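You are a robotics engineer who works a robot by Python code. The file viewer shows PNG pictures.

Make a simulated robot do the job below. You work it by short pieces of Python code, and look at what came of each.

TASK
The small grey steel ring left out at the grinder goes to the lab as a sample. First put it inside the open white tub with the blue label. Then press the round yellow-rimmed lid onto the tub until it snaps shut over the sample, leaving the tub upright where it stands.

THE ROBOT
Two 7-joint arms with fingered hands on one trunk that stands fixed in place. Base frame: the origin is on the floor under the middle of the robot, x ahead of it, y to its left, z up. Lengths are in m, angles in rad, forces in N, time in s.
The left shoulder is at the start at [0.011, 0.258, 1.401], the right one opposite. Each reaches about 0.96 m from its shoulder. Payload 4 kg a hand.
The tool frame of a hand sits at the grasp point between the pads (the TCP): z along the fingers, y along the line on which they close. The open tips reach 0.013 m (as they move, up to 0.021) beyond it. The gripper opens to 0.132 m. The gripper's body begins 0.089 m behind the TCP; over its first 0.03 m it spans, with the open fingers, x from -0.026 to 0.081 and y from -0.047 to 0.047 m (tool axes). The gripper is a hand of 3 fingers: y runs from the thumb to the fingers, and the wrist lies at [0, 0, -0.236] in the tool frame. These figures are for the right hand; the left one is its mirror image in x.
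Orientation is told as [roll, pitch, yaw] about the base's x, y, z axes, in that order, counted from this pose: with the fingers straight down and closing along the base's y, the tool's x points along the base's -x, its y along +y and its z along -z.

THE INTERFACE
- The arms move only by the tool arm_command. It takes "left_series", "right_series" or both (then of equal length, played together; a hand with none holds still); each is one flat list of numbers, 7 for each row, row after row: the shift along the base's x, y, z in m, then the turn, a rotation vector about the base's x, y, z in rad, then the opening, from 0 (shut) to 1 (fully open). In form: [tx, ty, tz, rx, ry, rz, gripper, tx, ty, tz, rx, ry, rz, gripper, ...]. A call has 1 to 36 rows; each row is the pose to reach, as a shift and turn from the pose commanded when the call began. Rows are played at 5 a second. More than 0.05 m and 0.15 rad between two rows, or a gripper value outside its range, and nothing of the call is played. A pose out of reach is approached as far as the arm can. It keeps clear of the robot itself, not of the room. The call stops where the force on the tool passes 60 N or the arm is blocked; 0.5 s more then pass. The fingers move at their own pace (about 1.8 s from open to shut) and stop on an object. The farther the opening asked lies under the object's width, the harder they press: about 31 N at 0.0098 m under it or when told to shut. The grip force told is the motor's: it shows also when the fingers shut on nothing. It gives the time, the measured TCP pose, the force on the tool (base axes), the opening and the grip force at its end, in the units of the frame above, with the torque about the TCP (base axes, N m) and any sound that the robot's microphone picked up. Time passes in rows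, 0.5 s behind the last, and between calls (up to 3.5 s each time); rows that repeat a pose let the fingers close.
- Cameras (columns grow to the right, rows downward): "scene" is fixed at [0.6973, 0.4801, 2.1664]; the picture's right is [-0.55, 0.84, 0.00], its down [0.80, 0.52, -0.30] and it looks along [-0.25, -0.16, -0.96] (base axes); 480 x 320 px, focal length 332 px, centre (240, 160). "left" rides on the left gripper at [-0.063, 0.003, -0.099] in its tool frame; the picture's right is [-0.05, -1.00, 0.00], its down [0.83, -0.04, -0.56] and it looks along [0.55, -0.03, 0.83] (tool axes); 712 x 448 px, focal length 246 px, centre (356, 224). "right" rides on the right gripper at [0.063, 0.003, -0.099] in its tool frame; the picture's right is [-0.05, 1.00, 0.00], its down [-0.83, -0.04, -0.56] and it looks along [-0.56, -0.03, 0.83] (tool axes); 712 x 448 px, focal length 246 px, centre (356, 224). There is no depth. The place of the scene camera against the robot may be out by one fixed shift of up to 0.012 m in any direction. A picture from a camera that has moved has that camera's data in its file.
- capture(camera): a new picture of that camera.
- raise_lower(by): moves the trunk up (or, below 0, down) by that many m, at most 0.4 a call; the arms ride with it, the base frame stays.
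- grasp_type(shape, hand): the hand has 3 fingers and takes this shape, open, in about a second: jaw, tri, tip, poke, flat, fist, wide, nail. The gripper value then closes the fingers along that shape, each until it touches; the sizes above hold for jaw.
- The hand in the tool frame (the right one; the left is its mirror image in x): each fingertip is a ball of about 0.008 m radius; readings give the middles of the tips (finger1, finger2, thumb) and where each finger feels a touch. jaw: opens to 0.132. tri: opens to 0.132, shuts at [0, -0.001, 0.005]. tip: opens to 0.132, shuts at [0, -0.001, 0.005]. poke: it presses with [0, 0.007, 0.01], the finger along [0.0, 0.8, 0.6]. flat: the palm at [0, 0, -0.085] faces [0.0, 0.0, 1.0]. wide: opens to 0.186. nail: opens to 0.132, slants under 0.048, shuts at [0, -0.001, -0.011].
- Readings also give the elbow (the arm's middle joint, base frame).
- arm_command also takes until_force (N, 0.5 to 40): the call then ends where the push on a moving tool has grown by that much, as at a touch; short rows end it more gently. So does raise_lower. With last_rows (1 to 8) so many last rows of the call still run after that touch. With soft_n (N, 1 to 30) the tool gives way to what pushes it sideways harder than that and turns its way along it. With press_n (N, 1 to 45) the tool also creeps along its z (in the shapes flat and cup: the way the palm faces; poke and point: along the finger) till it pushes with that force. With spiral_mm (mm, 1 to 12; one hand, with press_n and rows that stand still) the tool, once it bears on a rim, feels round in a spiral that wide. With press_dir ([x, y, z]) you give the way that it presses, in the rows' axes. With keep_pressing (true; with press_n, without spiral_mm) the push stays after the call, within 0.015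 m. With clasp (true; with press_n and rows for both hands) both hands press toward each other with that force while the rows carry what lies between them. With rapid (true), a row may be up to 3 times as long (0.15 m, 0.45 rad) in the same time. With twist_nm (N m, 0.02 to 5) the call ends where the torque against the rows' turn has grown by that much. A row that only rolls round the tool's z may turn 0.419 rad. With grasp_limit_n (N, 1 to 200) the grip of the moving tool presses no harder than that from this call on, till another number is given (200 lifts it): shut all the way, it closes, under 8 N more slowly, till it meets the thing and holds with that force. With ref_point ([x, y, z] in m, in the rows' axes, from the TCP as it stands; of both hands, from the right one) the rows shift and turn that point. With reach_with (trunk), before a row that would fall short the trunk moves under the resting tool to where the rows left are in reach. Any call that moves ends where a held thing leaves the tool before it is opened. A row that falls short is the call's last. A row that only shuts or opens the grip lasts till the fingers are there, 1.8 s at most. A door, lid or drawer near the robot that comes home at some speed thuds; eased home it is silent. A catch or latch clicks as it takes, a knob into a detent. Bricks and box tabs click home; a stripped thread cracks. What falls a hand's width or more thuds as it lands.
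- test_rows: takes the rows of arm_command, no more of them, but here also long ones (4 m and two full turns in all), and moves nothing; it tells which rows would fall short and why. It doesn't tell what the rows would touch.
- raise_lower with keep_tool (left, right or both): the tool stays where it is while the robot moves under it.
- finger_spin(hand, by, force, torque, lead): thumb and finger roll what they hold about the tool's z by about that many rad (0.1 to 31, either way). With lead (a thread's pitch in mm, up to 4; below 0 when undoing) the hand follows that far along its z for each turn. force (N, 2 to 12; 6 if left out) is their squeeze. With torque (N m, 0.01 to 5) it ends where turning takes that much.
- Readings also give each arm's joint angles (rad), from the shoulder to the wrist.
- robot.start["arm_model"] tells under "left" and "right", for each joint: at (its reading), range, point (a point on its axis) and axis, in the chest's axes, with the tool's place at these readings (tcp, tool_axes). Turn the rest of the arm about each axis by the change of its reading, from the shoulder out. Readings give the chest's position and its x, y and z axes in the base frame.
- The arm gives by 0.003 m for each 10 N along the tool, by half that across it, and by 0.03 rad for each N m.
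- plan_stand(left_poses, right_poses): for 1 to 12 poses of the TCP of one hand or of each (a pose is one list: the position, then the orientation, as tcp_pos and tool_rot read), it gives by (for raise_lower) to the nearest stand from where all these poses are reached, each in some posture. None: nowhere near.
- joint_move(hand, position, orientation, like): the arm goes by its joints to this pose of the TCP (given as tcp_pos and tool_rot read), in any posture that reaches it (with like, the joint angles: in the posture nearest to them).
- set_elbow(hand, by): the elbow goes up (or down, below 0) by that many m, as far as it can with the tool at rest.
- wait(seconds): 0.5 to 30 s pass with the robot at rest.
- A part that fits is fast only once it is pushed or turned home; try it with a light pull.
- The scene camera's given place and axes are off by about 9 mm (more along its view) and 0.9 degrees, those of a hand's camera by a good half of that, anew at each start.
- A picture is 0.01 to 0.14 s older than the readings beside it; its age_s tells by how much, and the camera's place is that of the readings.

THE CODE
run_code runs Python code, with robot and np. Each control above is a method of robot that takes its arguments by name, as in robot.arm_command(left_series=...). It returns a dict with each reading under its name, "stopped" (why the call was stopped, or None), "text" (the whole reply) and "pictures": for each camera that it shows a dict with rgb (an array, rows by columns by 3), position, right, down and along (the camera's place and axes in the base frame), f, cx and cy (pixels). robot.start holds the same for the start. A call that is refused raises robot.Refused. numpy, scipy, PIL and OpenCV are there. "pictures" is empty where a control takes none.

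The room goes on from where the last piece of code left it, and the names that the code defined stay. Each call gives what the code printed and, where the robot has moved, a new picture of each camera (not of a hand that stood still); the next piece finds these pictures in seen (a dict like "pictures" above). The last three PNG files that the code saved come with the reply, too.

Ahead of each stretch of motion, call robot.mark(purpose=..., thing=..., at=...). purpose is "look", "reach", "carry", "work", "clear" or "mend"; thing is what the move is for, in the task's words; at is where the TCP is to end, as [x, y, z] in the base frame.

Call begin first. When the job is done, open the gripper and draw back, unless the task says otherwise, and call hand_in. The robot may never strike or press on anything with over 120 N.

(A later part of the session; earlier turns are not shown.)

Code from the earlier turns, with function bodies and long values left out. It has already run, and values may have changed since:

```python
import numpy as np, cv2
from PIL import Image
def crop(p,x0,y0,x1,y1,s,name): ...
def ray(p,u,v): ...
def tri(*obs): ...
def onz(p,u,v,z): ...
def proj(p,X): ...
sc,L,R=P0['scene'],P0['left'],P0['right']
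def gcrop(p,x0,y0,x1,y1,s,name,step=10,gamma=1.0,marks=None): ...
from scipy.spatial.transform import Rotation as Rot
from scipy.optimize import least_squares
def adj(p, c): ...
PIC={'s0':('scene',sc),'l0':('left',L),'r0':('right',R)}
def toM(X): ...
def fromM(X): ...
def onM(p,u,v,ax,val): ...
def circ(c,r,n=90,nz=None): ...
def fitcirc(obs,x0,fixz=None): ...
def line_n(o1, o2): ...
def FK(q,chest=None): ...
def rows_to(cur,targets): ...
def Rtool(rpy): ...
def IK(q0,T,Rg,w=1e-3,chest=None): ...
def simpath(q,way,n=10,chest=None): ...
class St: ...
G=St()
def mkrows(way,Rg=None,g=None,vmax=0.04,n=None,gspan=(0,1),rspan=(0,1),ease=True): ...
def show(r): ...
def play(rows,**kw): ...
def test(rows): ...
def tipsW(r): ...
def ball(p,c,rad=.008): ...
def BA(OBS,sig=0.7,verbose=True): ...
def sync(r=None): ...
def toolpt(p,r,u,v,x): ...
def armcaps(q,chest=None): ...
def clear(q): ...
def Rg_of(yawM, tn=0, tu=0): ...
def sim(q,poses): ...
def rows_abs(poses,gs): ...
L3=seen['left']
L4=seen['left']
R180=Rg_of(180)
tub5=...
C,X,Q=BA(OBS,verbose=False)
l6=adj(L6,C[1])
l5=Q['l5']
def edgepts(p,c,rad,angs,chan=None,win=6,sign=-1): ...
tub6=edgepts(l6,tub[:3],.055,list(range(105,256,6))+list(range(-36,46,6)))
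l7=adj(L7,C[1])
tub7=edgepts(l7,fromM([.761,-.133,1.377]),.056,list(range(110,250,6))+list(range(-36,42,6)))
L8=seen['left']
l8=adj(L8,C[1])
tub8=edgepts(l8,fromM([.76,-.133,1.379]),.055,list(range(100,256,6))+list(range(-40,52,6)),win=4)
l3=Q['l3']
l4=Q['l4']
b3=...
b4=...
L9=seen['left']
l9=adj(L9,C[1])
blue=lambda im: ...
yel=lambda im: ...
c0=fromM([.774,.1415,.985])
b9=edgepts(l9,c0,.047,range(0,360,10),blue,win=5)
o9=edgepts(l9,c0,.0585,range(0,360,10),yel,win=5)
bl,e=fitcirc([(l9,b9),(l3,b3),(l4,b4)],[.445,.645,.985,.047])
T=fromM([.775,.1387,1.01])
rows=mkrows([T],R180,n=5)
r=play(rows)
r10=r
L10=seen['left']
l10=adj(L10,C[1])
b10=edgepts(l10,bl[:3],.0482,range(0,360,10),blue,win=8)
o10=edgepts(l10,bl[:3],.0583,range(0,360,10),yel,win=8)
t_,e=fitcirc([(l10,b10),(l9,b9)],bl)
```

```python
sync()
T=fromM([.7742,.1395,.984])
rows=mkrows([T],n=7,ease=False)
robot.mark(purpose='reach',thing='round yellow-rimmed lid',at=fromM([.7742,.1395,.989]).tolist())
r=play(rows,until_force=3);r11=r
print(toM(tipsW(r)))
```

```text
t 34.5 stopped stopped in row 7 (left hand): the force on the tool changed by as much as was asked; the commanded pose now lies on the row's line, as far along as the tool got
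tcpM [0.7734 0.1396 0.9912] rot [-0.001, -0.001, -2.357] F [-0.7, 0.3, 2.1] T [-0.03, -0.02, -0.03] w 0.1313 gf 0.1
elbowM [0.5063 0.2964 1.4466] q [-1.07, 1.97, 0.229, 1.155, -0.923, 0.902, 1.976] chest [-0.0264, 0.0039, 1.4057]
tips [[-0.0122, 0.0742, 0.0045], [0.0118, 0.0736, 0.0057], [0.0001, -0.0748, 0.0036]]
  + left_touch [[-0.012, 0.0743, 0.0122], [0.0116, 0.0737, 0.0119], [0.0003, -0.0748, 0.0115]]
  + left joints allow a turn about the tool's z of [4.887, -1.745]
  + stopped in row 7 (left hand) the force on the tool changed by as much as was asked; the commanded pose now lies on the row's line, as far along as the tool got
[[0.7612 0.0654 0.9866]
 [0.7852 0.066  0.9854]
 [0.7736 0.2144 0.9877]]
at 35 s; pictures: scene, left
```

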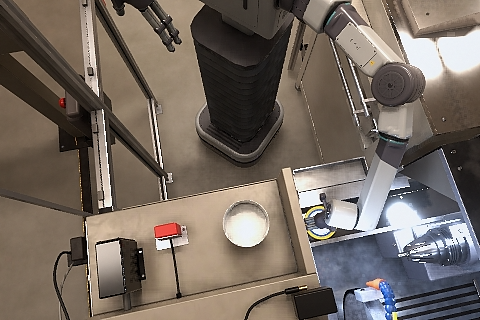

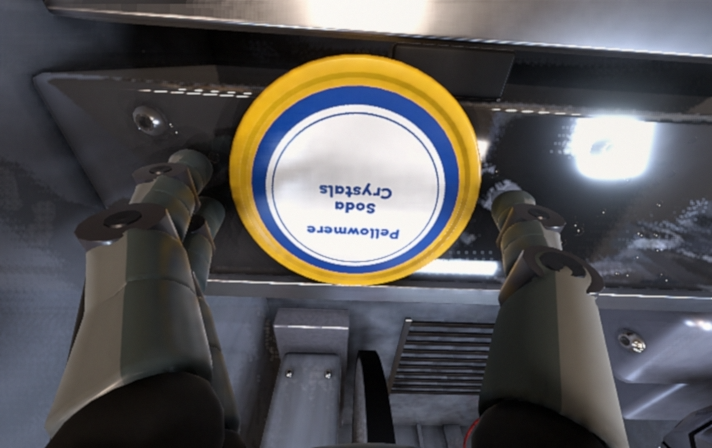

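```python
L11=seen['left']
robot.mark(purpose='reach',thing='round yellow-rimmed lid',at=list(map(float,G.p)))
r=play([[0,0,0,0,0,0,.82]]*2);r12=r
```

```text
t 35.4 stopped None
tcpM [0.7746 0.1377 0.9928] rot [-0.003, 0.001, -2.357] F [-0.3, 0.6, 6.0] T [-0.02, 0.07, 0.03] w 0.1178 gf 30.7
elbowM [0.5063 0.2964 1.4466] q [-1.068, 1.972, 0.229, 1.155, -0.925, 0.906, 1.979] chest [-0.0259, 0.002, 1.4057]
tips [[-0.0124, 0.0623, 0.0067], [0.0114, 0.0637, 0.0064], [-0.0004, -0.0626, 0.0064]]
  + left_mean force [-0.25, 0.28, 3.15]
  + left_touch [[-0.0114, 0.0592, 0.008], [0.0108, 0.0591, 0.0074], [0.0006, -0.0579, 0.0057]]
  + right_mean force [-0.28, -0.38, -0.2]
  + left joints allow a turn about the tool's z of [4.887, -1.745]
at 35 s; pictures: scene, left
```

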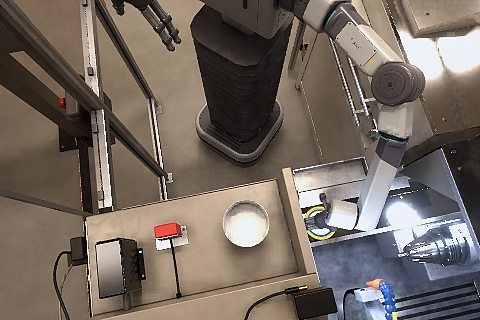

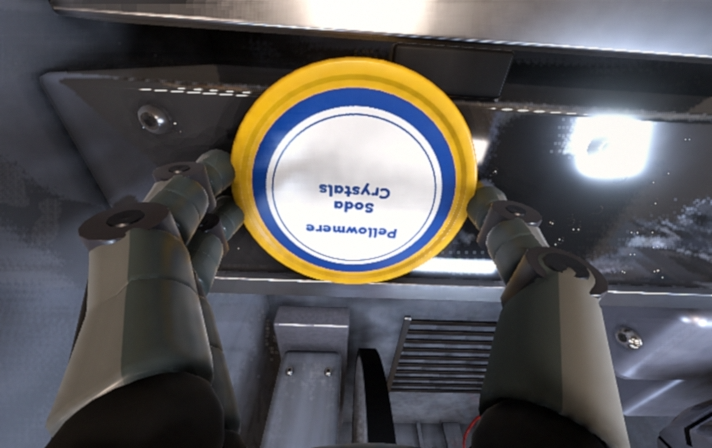

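```python
L12=seen['left'];S12=seen['scene']
sync()
T=fromM([.755,-.075,1.428])
rows=mkrows([fromM([.773,.139,1.05]),fromM([.748,.14,1.25]),fromM([.728,.118,1.405]),fromM([.735,.02,1.44]),T],R180,vmax=.04);print(len(rows));test(rows)
for w in rows: print(toM(G.p+w[:3]),end=' ')
robot.mark(purpose='carry',thing='round yellow-rimmed lid',at=fromM([.761,-.1326,1.39]).tolist())
r=play(rows);r13=r
```

```text
22
every row is in reach
left fingertips at the last pose, as now bent (base frame): [[0.622, 0.43, 1.418], [0.639, 0.447, 1.418], [0.541, 0.527, 1.419]]
[0.7745 0.1378 0.9962] [0.7743 0.138  1.0065] [0.7739 0.1383 1.0236] [0.7731 0.1389 1.0476] [0.7712 0.1399 1.0783] [0.7668 0.1413 1.1157] [0.7612 0.1424 1.153 ] [0.7554 0.1426 1.1902] [0.7503 0.1415 1.2275] [0.7468 0.1387 1.265 ] [0.7436 0.1355 1.3024] [0.74   0.1315 1.3397] [0.735  0.126  1.3766] [0.7263 0.1137 1.4106] [0.7269 0.0807 1.428 ] [0.7315 0.0446 1.4376] [0.7369 0.0074 1.4399] [ 0.7425 -0.0229  1.4386] [ 0.7476 -0.0461  1.4356] [ 0.7516 -0.0623  1.4319] [ 0.7541 -0.0719  1.4291] [ 0.755 -0.075  1.428] t 40.3 stopped None
tcpM [ 0.7548 -0.0714  1.4261] rot [-0.001, -0.001, -2.357] F [0.2, -0.9, -0.5] T [0.01, 0.04, -0.01] w 0.1139 gf 17.1
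elbowM [0.4714 0.1742 1.5984] q [-0.693, 2.489, 0.415, 0.819, -0.764, 1.693, 2.169] chest [-0.0243, 0.0016, 1.402]
tips [[-0.0122, 0.0627, 0.0062], [0.0122, 0.0641, 0.0063], [-0.0004, -0.0626, 0.0064]]
  + left_touch [[-0.0099, 0.0585, 0.007], [0.0109, 0.0576, 0.0059], [0.001, -0.058, 0.0053]]
  + left joints allow a turn about the tool's z of [5.236, -0.873]
at 40 s; pictures: scene, left
```

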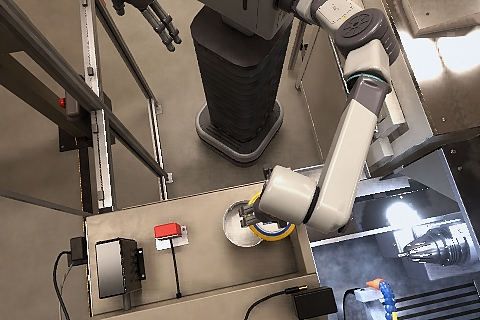

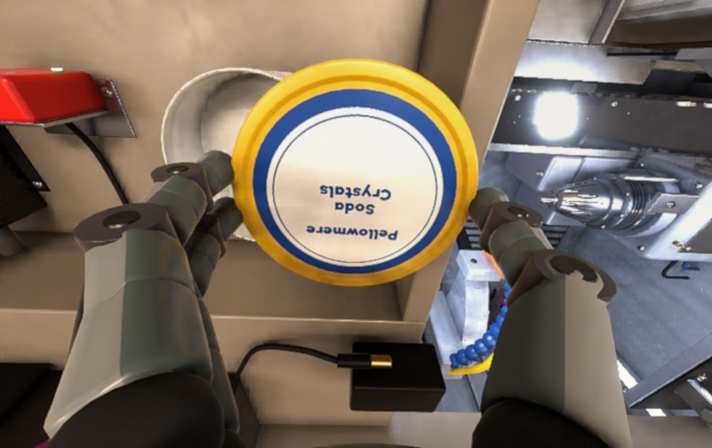

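```python
L13=seen['left'];l13=adj(L13,C[1]);S13=seen['scene']
def fit3d(p,pts,rad,c0):
    def f(x):
        nrm=np.array([x[3],x[4],1.]);nrm/=np.linalg.norm(nrm);out=[]
        for uv in pts:
            o,d=ray(p,*uv);t=((x[:3]-o)@nrm)/(d@nrm);out.append((np.linalg.norm(o+d*t-x[:3])-rad)*246/t)
        return out
    s=least_squares(f,np.r_[c0,0,0],x_scale=[1e-3]*3+[1e-2]*2,loss='soft_l1');return s.x,np.sqrt(np.mean(s.fun**2))
def lidpose(Lp,r,dz=-.008,angs=range(0,360,8),c=None):
    p=adj(Lp,C[1]);c=np.array(r['left_tcp_pos'])+[0,0,dz] if c is None else c
    for k in range(2):
        pts=edgepts(p,c,.0482,angs,blue,win=7);x,e=fit3d(p,pts,.0482,c);c=x[:3]
    print('lidM',toM(x[:3]),'rel',toM(x[:3]-r['left_tcp_pos']),'normal n,u (deg)',np.degrees(toM(np.r_[x[3:],0])[:2]),round(e,2));return x
lidpose(L10,r10,-.025);lidpose(L11,r11,-.0065);lidpose(L12,r12);x13=lidpose(L13,r13)
tub13=edgepts(l13,fromM([.761,-.1326,1.378]),.056,list(range(156,262,5)),win=5)
for z in (1.377,1.379,1.381):
    t_,e=fitcirc([(l13,tub13)],[.63,.44,z,.056],z);print(z,toM(t_[:3]),t_[3],e)
    for nm,p,pts in (('l5',l5,tub5),('l6',l6,tub6),('l7',l7,tub7),('l8',l8,tub8)):
        t_,e=fitcirc([(p,pts)],[.63,.44,z,.056],z);print('   ',nm,toM(t_[:3]),round(t_[3],4))
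for nm,p,pts in (('l5',l5,tub5),('l6',l6,tub6),('l7',l7,tub7),('l8',l8,tub8)):
    x,e=fit3d(p,pts,.0555,fromM([.761,-.1326,1.378]));print(nm,toM(x[:3]),np.degrees(toM(np.r_[x[3:],0])[:2]),e)
gcrop(L13,140,45,330,260,6,'a.png',20,1,proj(l13,circ(fromM([.7605,-.1326,1.379]),.0555)))
a=np.array(Image.fromarray(sc['rgb']).crop((210,190,290,260)).resize((640,560),Image.BICUBIC));b=np.array(Image.fromarray(S13['rgb']).crop((210,190,290,260)).resize((640,560),Image.BICUBIC))
Image.fromarray(np.hstack([a,b])).save('b.png')
```

```text
lidM [0.7736 0.1397 0.9845] rel [-0.0002 -0.0003 -0.0251] normal n,u (deg) [-0.1584 -0.1154] 0.08
lidM [0.7747 0.1384 0.9847] rel [ 0.0012 -0.0012 -0.0065] normal n,u (deg) [-0.1928 -0.0172] 0.07
lidM [0.7745 0.1392 0.984 ] rel [-0.      0.0015 -0.0088] normal n,u (deg) [-0.112   0.3316] 0.07
lidM [ 0.7559 -0.0736  1.4188] rel [ 0.0012 -0.0022 -0.0073] normal n,u (deg) [-0.6871  0.4293] 0.08
1.377 [ 0.7645 -0.1314  1.377 ] 0.05954274202922015 1.0265564260544868
    l5 [ 0.7611 -0.1324  1.377 ] 0.0561
    l6 [ 0.7612 -0.1331  1.377 ] 0.056
    l7 [ 0.7621 -0.1328  1.377 ] 0.0571
    l8 [ 0.7615 -0.1323  1.377 ] 0.0566
1.379 [ 0.7636 -0.1306  1.379 ] 0.05873038658500219 1.0265562694062604
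    l5 [ 0.7601 -0.1324  1.379 ] 0.0554
    l6 [ 0.76   -0.1332  1.379 ] 0.0548
    l7 [ 0.7606 -0.1328  1.379 ] 0.0557
    l8 [ 0.7607 -0.1323  1.379 ] 0.0559
1.381 [ 0.7627 -0.1299  1.381 ] 0.0579180281498428 1.0265564289533315
    l5 [ 0.759  -0.1324  1.381 ] 0.0547
    l6 [ 0.7588 -0.1332  1.381 ] 0.0537
    l7 [ 0.7591 -0.1329  1.381 ] 0.0542
    l8 [ 0.7598 -0.1322  1.381 ] 0.0551
l5 [ 0.7603 -0.1324  1.3783] [-0.6596 -0.2645] 0.33433276398496
l6 [ 0.7607 -0.1332  1.3779] [ 0.0678 -0.1409] 0.4697071006467943
l7 [ 0.7604 -0.1329  1.3792] [-0.1639 -0.2106] 0.4410069064018221
l8 [ 0.7602 -0.1322  1.3793] [-0.9264 -0.0884] 0.16924315476977095
at 40 s; pictures: a.png, b.png
```

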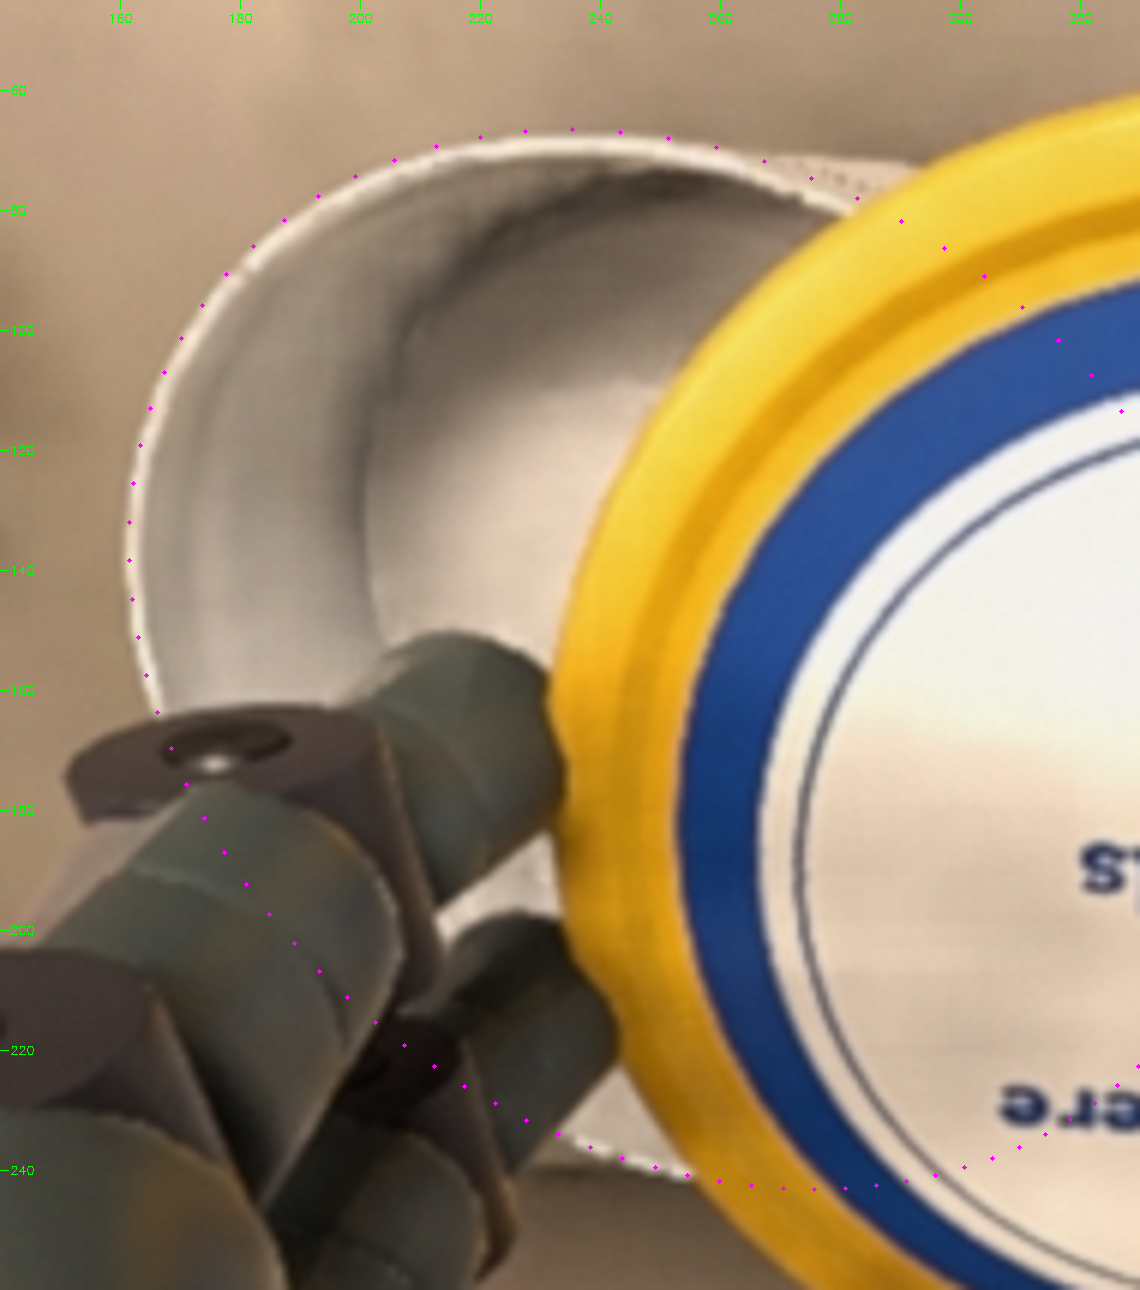

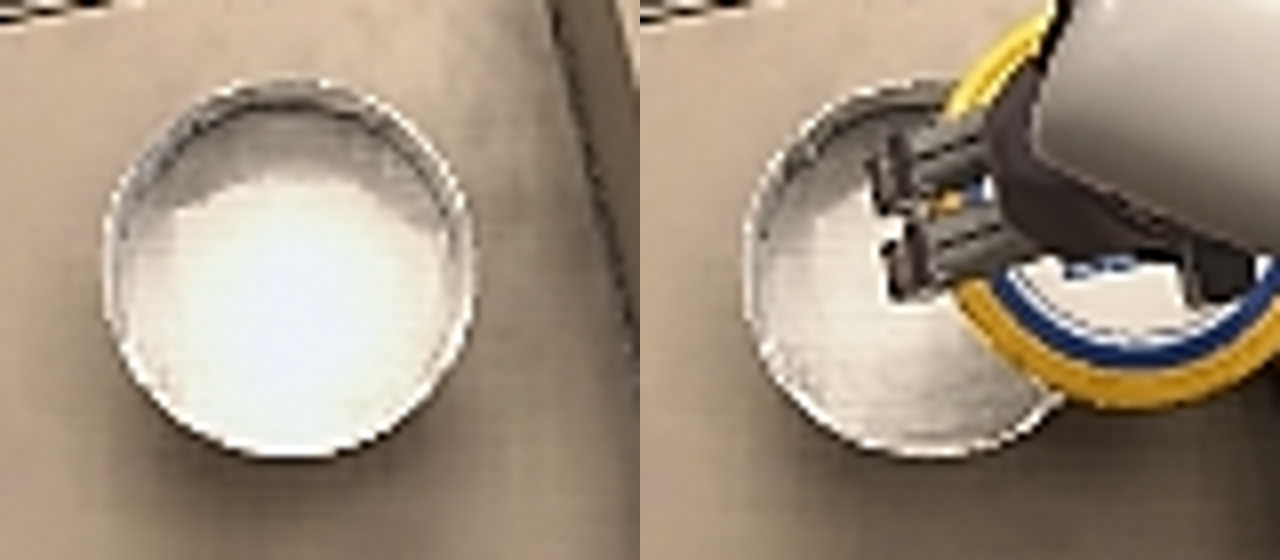

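```python
TUB=np.array([.7608,-.1327,1.3788])
d=fromM(np.r_[TUB[:2],1.396]-toM(x13[:3]))
Rg=Rot.from_rotvec(fromM([.008,.008,0])).as_matrix()@G.R
rows=mkrows([G.p+d*[.85,.85,.35],G.p+d],Rg,n=7);test(rows)
robot.mark(purpose='carry',thing='round yellow-rimmed lid',at=fromM([.7605,-.1326,1.39]).tolist())
r=play(rows);r14=r
L14=robot.capture(camera='left')['pictures']['left']
x14=lidpose(L14,r14);print('off',toM(x14[:3])-TUB)
```

```text
every row is in reach
left fingertips at the last pose, as now bent (base frame): [[0.667, 0.391, 1.396], [0.685, 0.408, 1.396], [0.586, 0.489, 1.397]]
t 42.2 stopped None
tcpM [ 0.7602 -0.1326  1.4032] rot [-0.004, -0.004, -2.351] F [-0.9, 0.3, 1.2] T [0.0, -0.03, -0.05] w 0.1137 gf 16.8
elbowM [0.4857 0.1186 1.5559] q [-0.923, 2.559, 0.693, 0.611, -0.892, 1.751, 2.213] chest [-0.024, 0.0026, 1.3996]
tips [[-0.0124, 0.0629, 0.007], [0.0118, 0.0641, 0.0065], [-0.0004, -0.0638, 0.0061]]
  + left_touch [[-0.0103, 0.058, 0.0073], [0.0111, 0.0584, 0.0057], [0.0012, -0.0578, 0.005]]
  + left joints allow a turn about the tool's z of [5.236, -0.698]
lidM [ 0.7594 -0.1317  1.3964] rel [-0.0008  0.0009 -0.0068] normal n,u (deg) [-0.484   0.2857] 0.08
off [-0.0014  0.001   0.0176]
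at 42 s; pictures: scene, left
```

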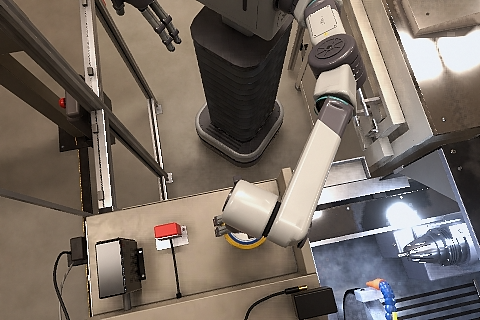

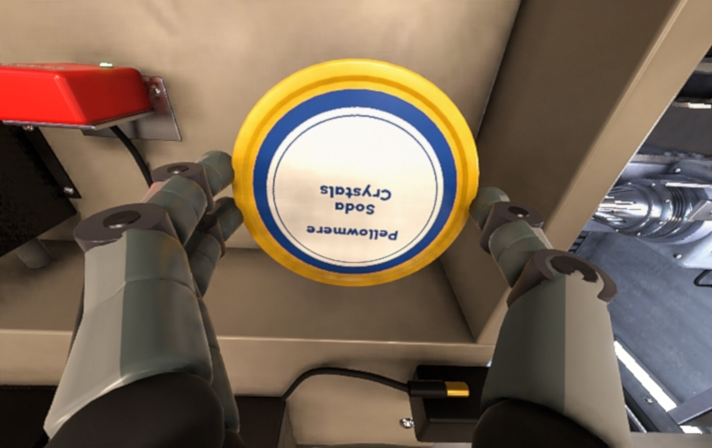

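```python
rows=[list(fromM([.001*min(1,k/2),-.0007*min(1,k/2),-.003*k]))+[0,0,0,.82] for k in range(1,8)]
robot.mark(purpose='carry',thing='round yellow-rimmed lid',at=fromM([.7608,-.133,1.389]).tolist())
r=play(rows,until_force=5);r15=r
L15=robot.capture(camera='left')['pictures']['left']
x15=lidpose(L15,r15);print('off',toM(x15[:3])-TUB)
```

```text
t 43.8 stopped stopped in row 6 (left hand): the force on the tool changed by as much as was asked; the commanded pose now lies on the row's line, as far along as the tool got
tcpM [ 0.7612 -0.1326  1.3946] rot [-0.004, -0.004, -2.351] F [0.0, 0.0, 0.5] T [-0.03, 0.04, -0.02] w 0.1137 gf 17.3
elbowM [0.4892 0.1165 1.5551] q [-0.929, 2.553, 0.686, 0.625, -0.888, 1.733, 2.218] chest [-0.0238, 0.0027, 1.3996]
tips [[-0.0124, 0.0629, 0.007], [0.0118, 0.0641, 0.0065], [-0.0002, -0.0641, 0.0048]]
  + left_touch [[-0.0098, 0.0579, 0.0076], [0.0108, 0.0586, 0.0061], [0.0006, -0.058, 0.004]]
  + left joints allow a turn about the tool's z of [5.236, -0.698]
  + stopped in row 6 (left hand) the force on the tool changed by as much as was asked; the commanded pose now lies on the row's line, as far along as the tool got
lidM [ 0.7632 -0.1336  1.3873] rel [ 0.002  -0.001  -0.0073] normal n,u (deg) [ 1.0323 -0.4877] 0.08
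off [ 0.0024 -0.0009  0.0085]
at 44 s; pictures: scene, left
```

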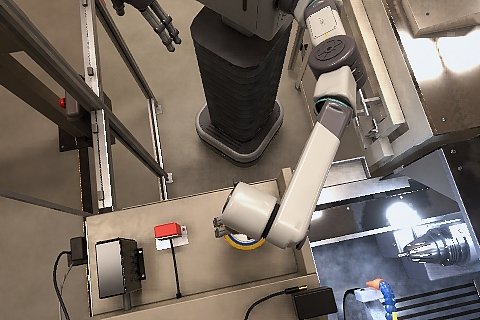

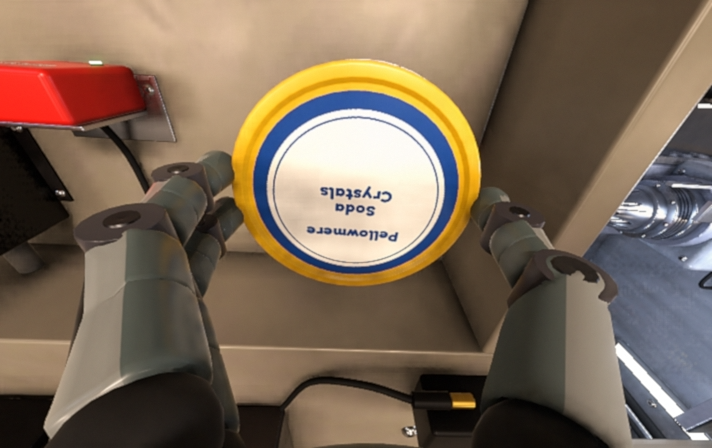

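```python
l15=adj(L15,C[1]);l14=adj(L14,C[1])
print({k:np.round(toM(v),4) for k,v in (('14',L14['position']),('15',L15['position']),('15b',seen['left']['position']))})
gcrop(L15,270,45,470,135,8,'a.png',10,1,proj(l15,circ(fromM(TUB),.0555)))
gcrop(L14,270,45,470,135,8,'b.png',10,1,proj(l14,circ(fromM(TUB),.0555)))
gcrop(L15,270,45,470,135,8,'c.png',10,1)
```

```text
{'14': array([ 0.6957, -0.1344,  1.5018]), '15': array([ 0.6992, -0.1368,  1.4919]), '15b': array([ 0.6992, -0.1368,  1.4919])}
at 44 s; pictures: a.png, b.png, c.png
```

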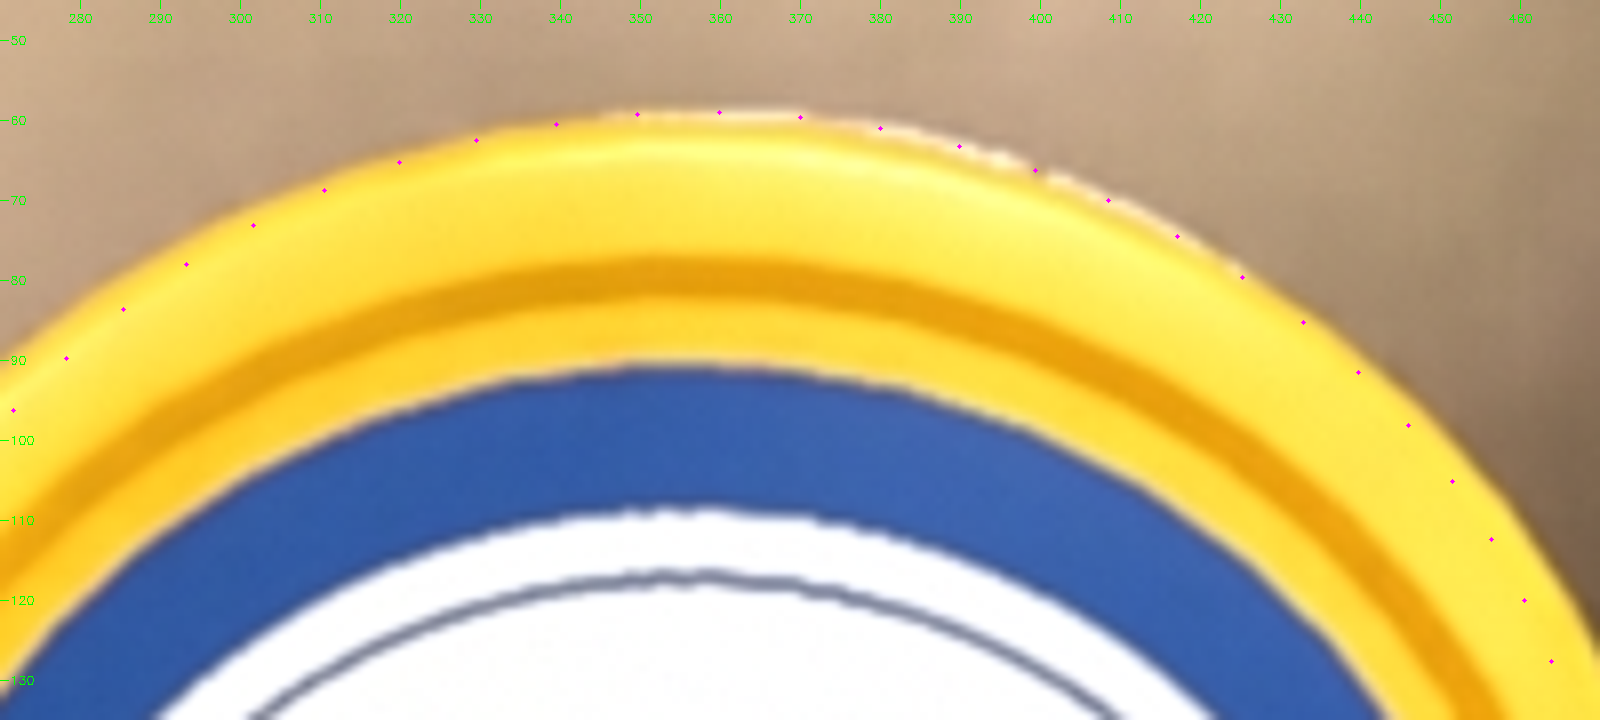

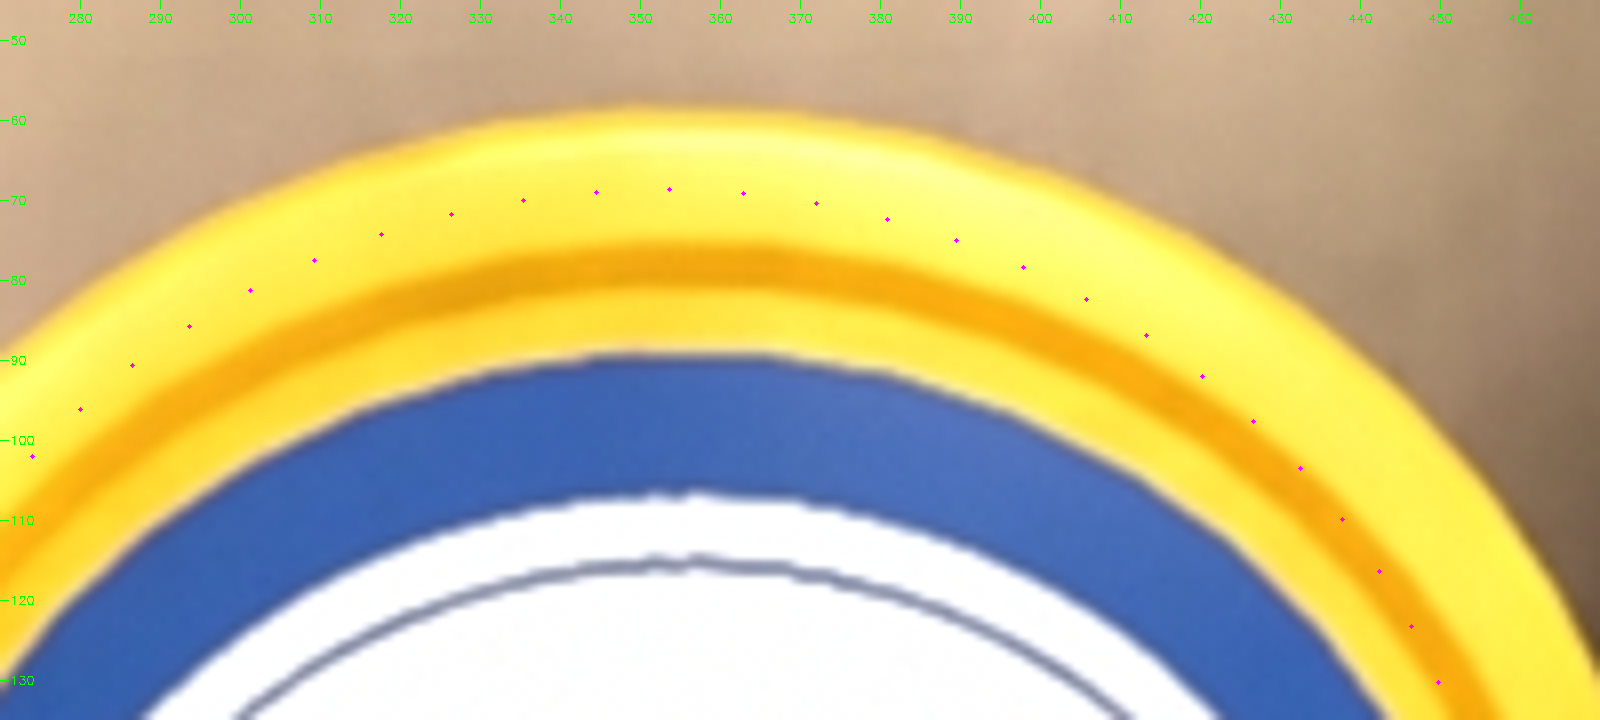

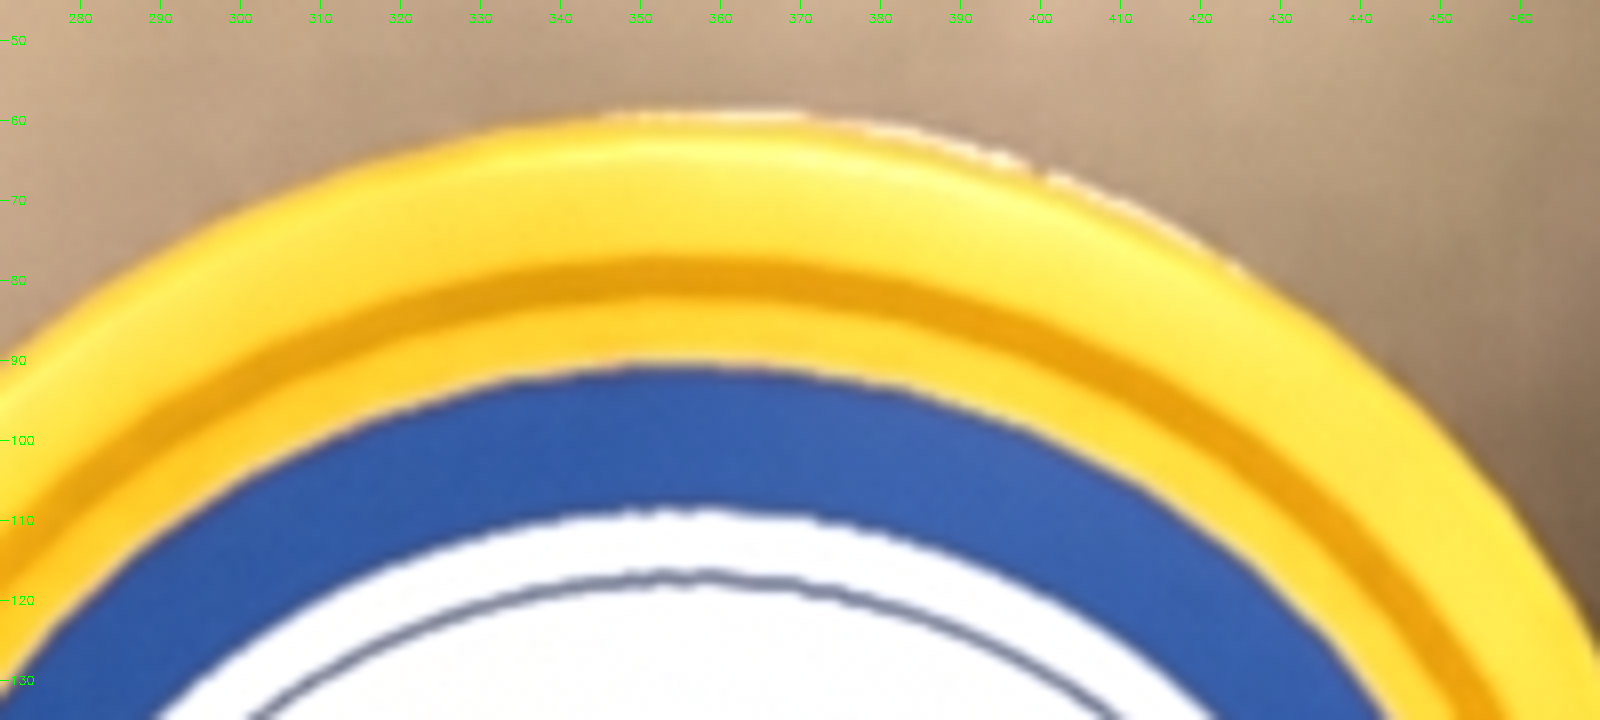

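```python
rows=[list(fromM(v))+[0,0,0,.82] for v in ([-.001,.0004,.0012],[-.0026,.001,.0012],[-.0026,.001,-.0005],[-.0026,.001,-.0025],[-.0026,.001,-.0045],[-.0026,.001,-.0065],[-.0026,.001,-.0085],[-.0026,.001,-.0105])]
robot.mark(purpose='carry',thing='round yellow-rimmed lid',at=fromM([.759,-.1318,1.388]).tolist())
r=play(rows,until_force=5);r16=r
L16=robot.capture(camera='left')['pictures']['left'];l16=adj(L16,C[1])
x16=lidpose(L16,r16);print('off',toM(x16[:3])-TUB)
gcrop(L16,270,45,470,135,8,'a.png',10,1,proj(l16,circ(fromM(TUB),.0555)))
```

```text
t 45.6 stopped stopped in row 7 (left hand): the force on the tool changed by as much as was asked; the commanded pose now lies on the row's line, as far along as the tool got
tcpM [ 0.7583 -0.1331  1.3939] rot [-0.006, -0.004, -2.351] F [-0.4, -0.5, 0.5] T [0.03, 0.05, 0.01] w 0.1135 gf 17.4
elbowM [0.4878 0.12   1.556 ] q [-0.918, 2.546, 0.682, 0.649, -0.888, 1.728, 2.227] chest [-0.0243, 0.0023, 1.3996]
tips [[-0.0124, 0.0629, 0.007], [0.0118, 0.0641, 0.0065], [-0.0002, -0.0641, 0.0048]]
  + left_touch [[-0.0106, 0.0572, 0.0068], [0.0108, 0.0581, 0.006], [0.0006, -0.058, 0.0041]]
  + left joints allow a turn about the tool's z of [5.236, -0.698]
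  + stopped in row 7 (left hand) the force on the tool changed by as much as was asked; the commanded pose now lies on the row's line, as far along as the tool got
lidM [ 0.7601 -0.1337  1.3875] rel [ 0.0018 -0.0006 -0.0064] normal n,u (deg) [ 0.6983 -0.9062] 0.08
off [-0.0007 -0.001   0.0087]
at 46 s; pictures: scene, a.png
```

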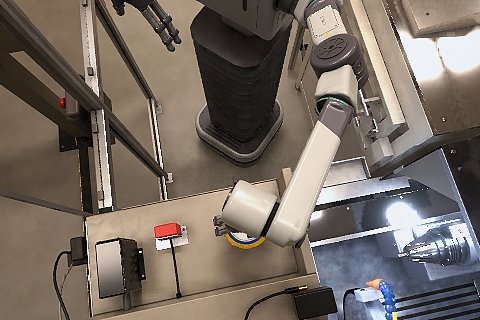

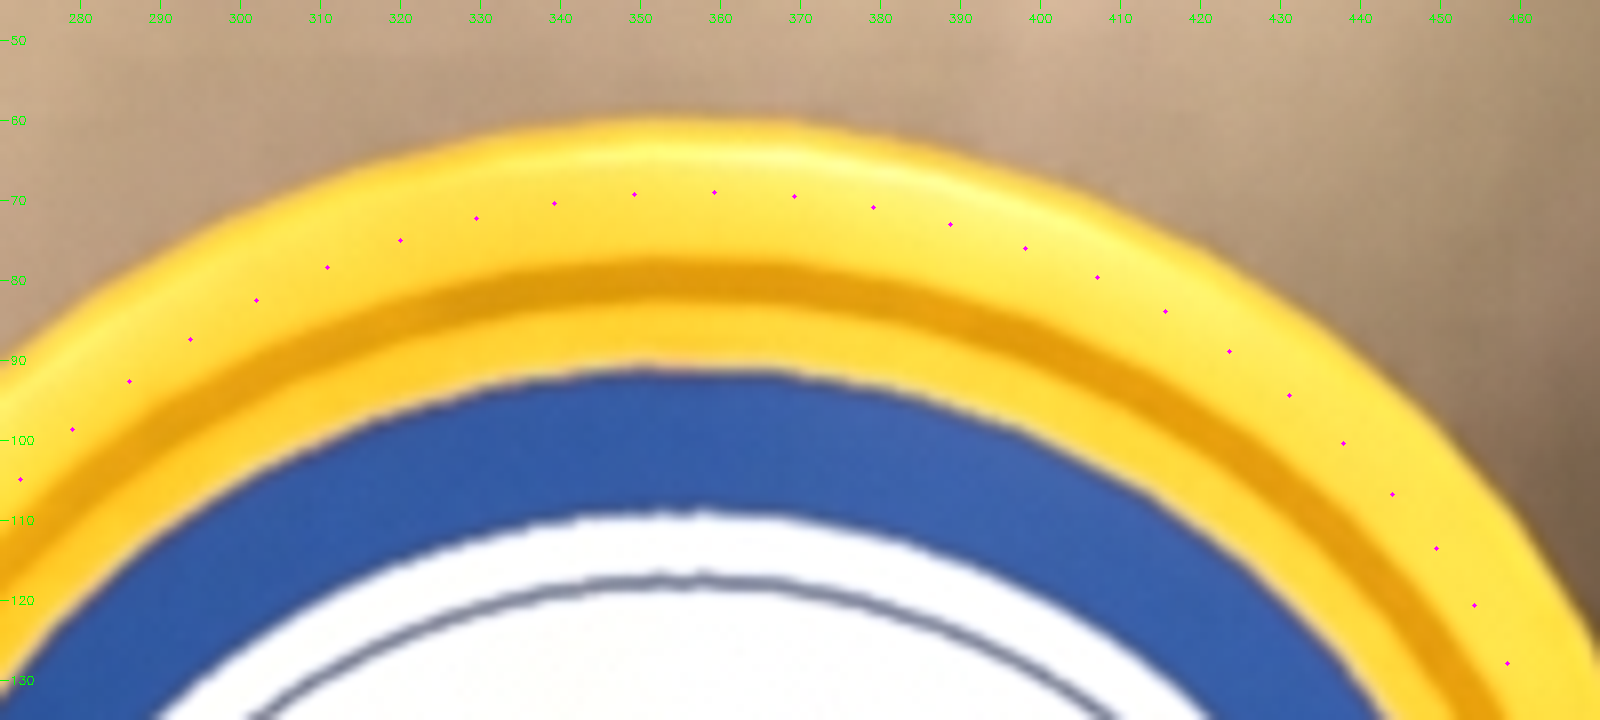

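```python
robot.mark(purpose='work',thing='round yellow-rimmed lid',at=fromM([.759,-.1325,1.387]).tolist())
rows=[list(fromM([.0003,.0006,0]))+[0,0,0,.78]]*8
r=play(rows,press_n=25);r17=r
print(r['text'])
L17=robot.capture(camera='left')['pictures']['left'];l17=adj(L17,C[1])
x17=lidpose(L17,r17);print('off',toM(x17[:3])-TUB)
Image.fromarray(L17['rgb']).resize((1424,896),Image.BICUBIC).save('a.png')
```

```text
t 48.5 stopped None
tcpM [ 0.7575 -0.131   1.3704] rot [-0.004, -0.004, -2.351] F [-4.0, -0.5, 18.2] T [0.07, -0.04, 0.15] w 0.1072 gf 16.5
elbowM [0.4945 0.1295 1.5537] q [-0.929, 2.52, 0.67, 0.709, -0.887, 1.676, 2.248] chest [-0.0281, 0.0009, 1.3987]
tips [[-0.0118, 0.0599, 0.006], [0.0116, 0.0614, 0.0048], [-0.0004, -0.0603, 0.0046]]
  + left_mean force [-2.21, -0.6, 15.72]
  + left_touch [[-0.0094, 0.0584, -0.0064], [0.0112, 0.0602, -0.0059], [0.0015, -0.0558, -0.0184]]
  + right_mean force [-0.01, -0.16, -0.04]
  + left joints allow a turn about the tool's z of [5.236, -0.698]
t: 48.5
left_tcp_pos: [0.6283, 0.443, 1.3704]
left_tool_rot: [-0.004, -0.004, -2.351]
left_force: [-4.0, -0.5, 18.2]
left_mean force: [-2.21, -0.6, 15.72]
left_wrist_torque: [0.07, -0.04, 0.15]
left_gripper_width: 0.1072
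left_grip_force: 16.5
left_shape: jaw
left_fingertips: [[-0.0118, 0.0599, 0.006], [0.0116, 0.0614, 0.0048], [-0.0004, -0.0603, 0.0046]]
left_touch: [[-0.0094, 0.0584, -0.0064], [0.0112, 0.0602, -0.0059], [0.0015, -0.0558, -0.0184]]
left_joint angles: [-0.929, 2.52, 0.67, 0.709, -0.887, 1.676, 2.248]
left_elbow: [0.2581, 0.4412, 1.5537]
right_tcp_pos: [0.4125, 0.0343, 1.5606]
right_tool_rot: [-0.002, 0.001, 0.0]
right_force: [-0.3, -0.1, -0.4]
right_mean force: [-0.01, -0.16, -0.04]
right_wrist_torque: [-0.02, 0.0, 0.01]
right_gripper_width: 0.1319
right_grip_force: 0.1
right_shape: jaw
right_fingertips: [[0.0123, 0.0739, 0.0044], [-0.0118, 0.0742, 0.0048], [0.0008, -0.0756, 0.0039]]
right_joint angles: [2.285, 0.145, -1.353, 1.316, 2.231, -1.995, -0.173]
right_elbow: [0.2669, -0.2755, 1.6251]
left joints allow a turn about the tool's z of: [5.236, -0.698]
trunk travel left (down, up): [-0.424, 0.038]
chest position: [-0.0281, 0.0009, 1.3987]
chest axes: [[1.0, 0.0001, -0.0051], [-0.0001, 1.0, -0.0003], [0.0051, 0.0003, 1.0]]
lidM [ 0.7585 -0.1338  1.3655] rel [ 0.0009 -0.0028 -0.0049] normal n,u (deg) [ 4.6978 -2.1725] 4.69
off [-0.0023 -0.0011 -0.0133]
at 48 s; pictures: scene, left, a.png
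```

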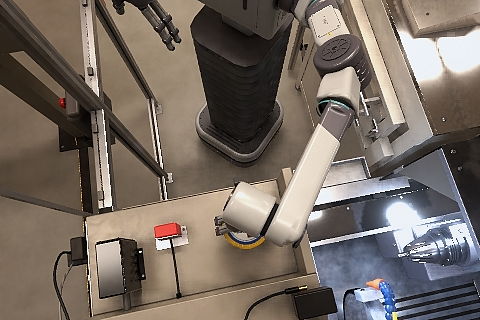

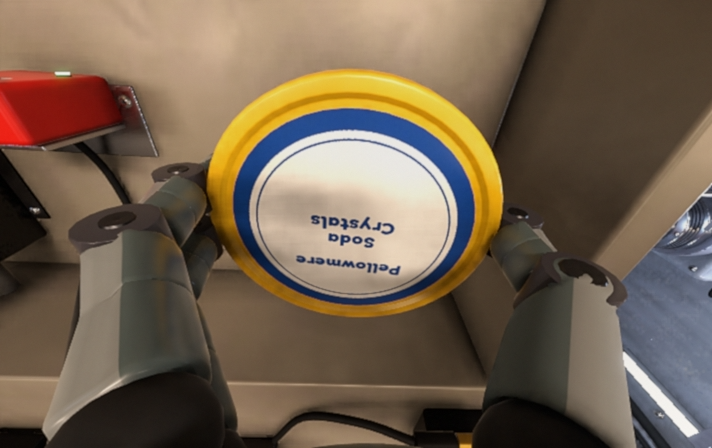

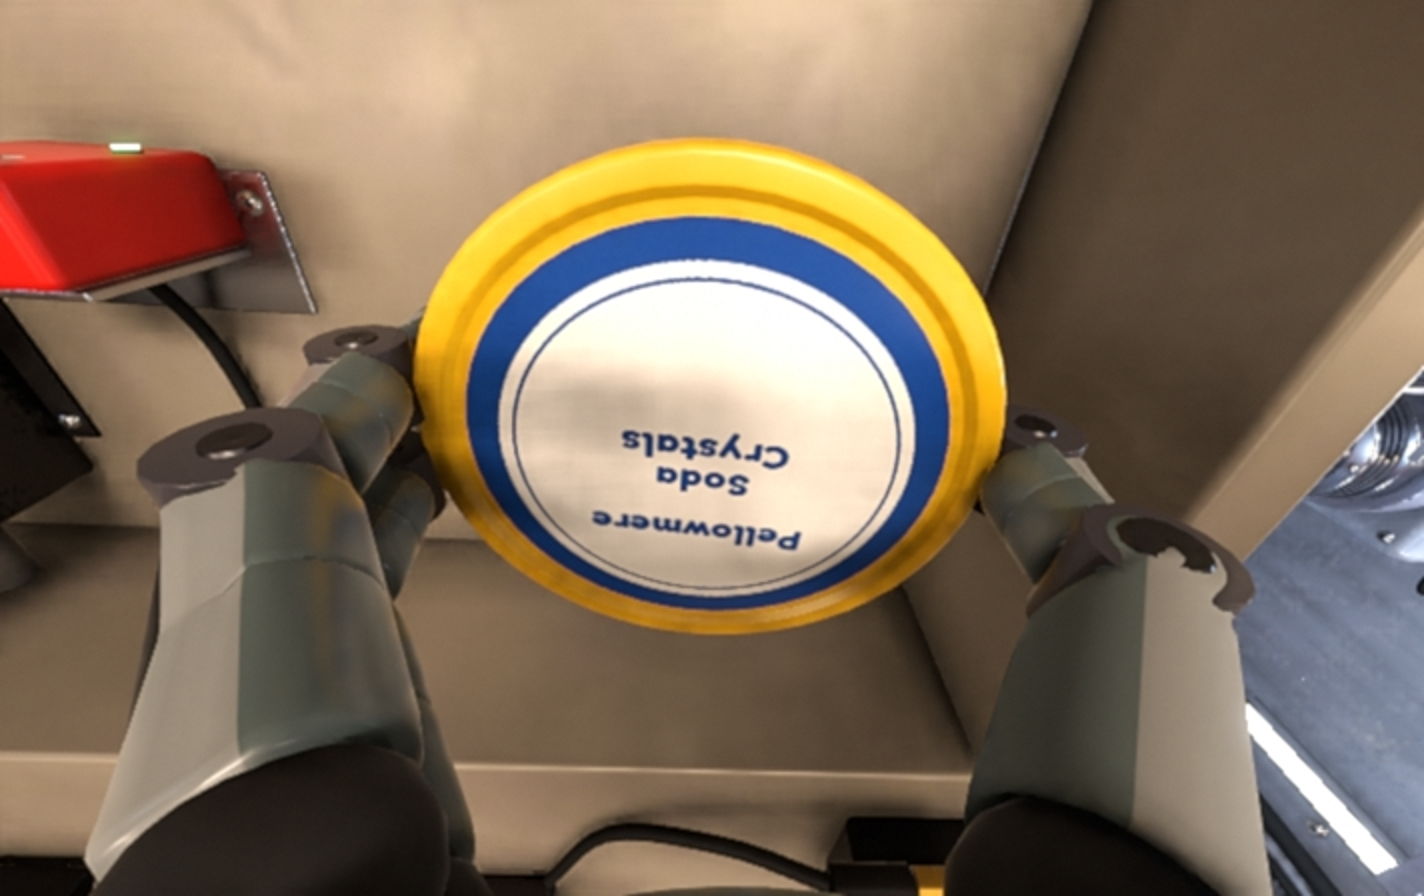

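```python
def lidpose(Lp,r,c,angs=range(0,360,8)):
    p=adj(Lp,C[1])
    for win in (14,7,4):
        pts=edgepts(p,c,.0482,angs,blue,win=win);x,e=fit3d(p,pts,.0482,c);c=x[:3]
    print('lidM',toM(x[:3]),'off',toM(x[:3])-TUB,'normal n,u (deg)',np.degrees(toM(np.r_[x[3:],0])[:2]),round(e,2));return x,pts
x17,pts=lidpose(L17,r17,fromM([.7605,-.133,1.386]))
gcrop(L17,190,50,530,335,4,'a.png',20,1,pts)
# fixed features, to check the camera place between views
for nm,Lp,box in (('8',L8,(120,70,200,150)),('16',L16,(85,50,185,150)),('17',L17,(45,60,165,165))): pass
S17=seen['scene'];gcrop(S17,205,185,295,265,10,'b.png',10,1,np.vstack([proj(Q['s0'],circ(fromM([.7608,-.1327,1.387]),.0583,40))]))
```

```text
lidM [ 0.7602 -0.133   1.3859] off [-0.0006 -0.0003  0.0071] normal n,u (deg) [ 2.5992 -2.4145] 0.44
at 48 s; pictures: a.png, b.png
```

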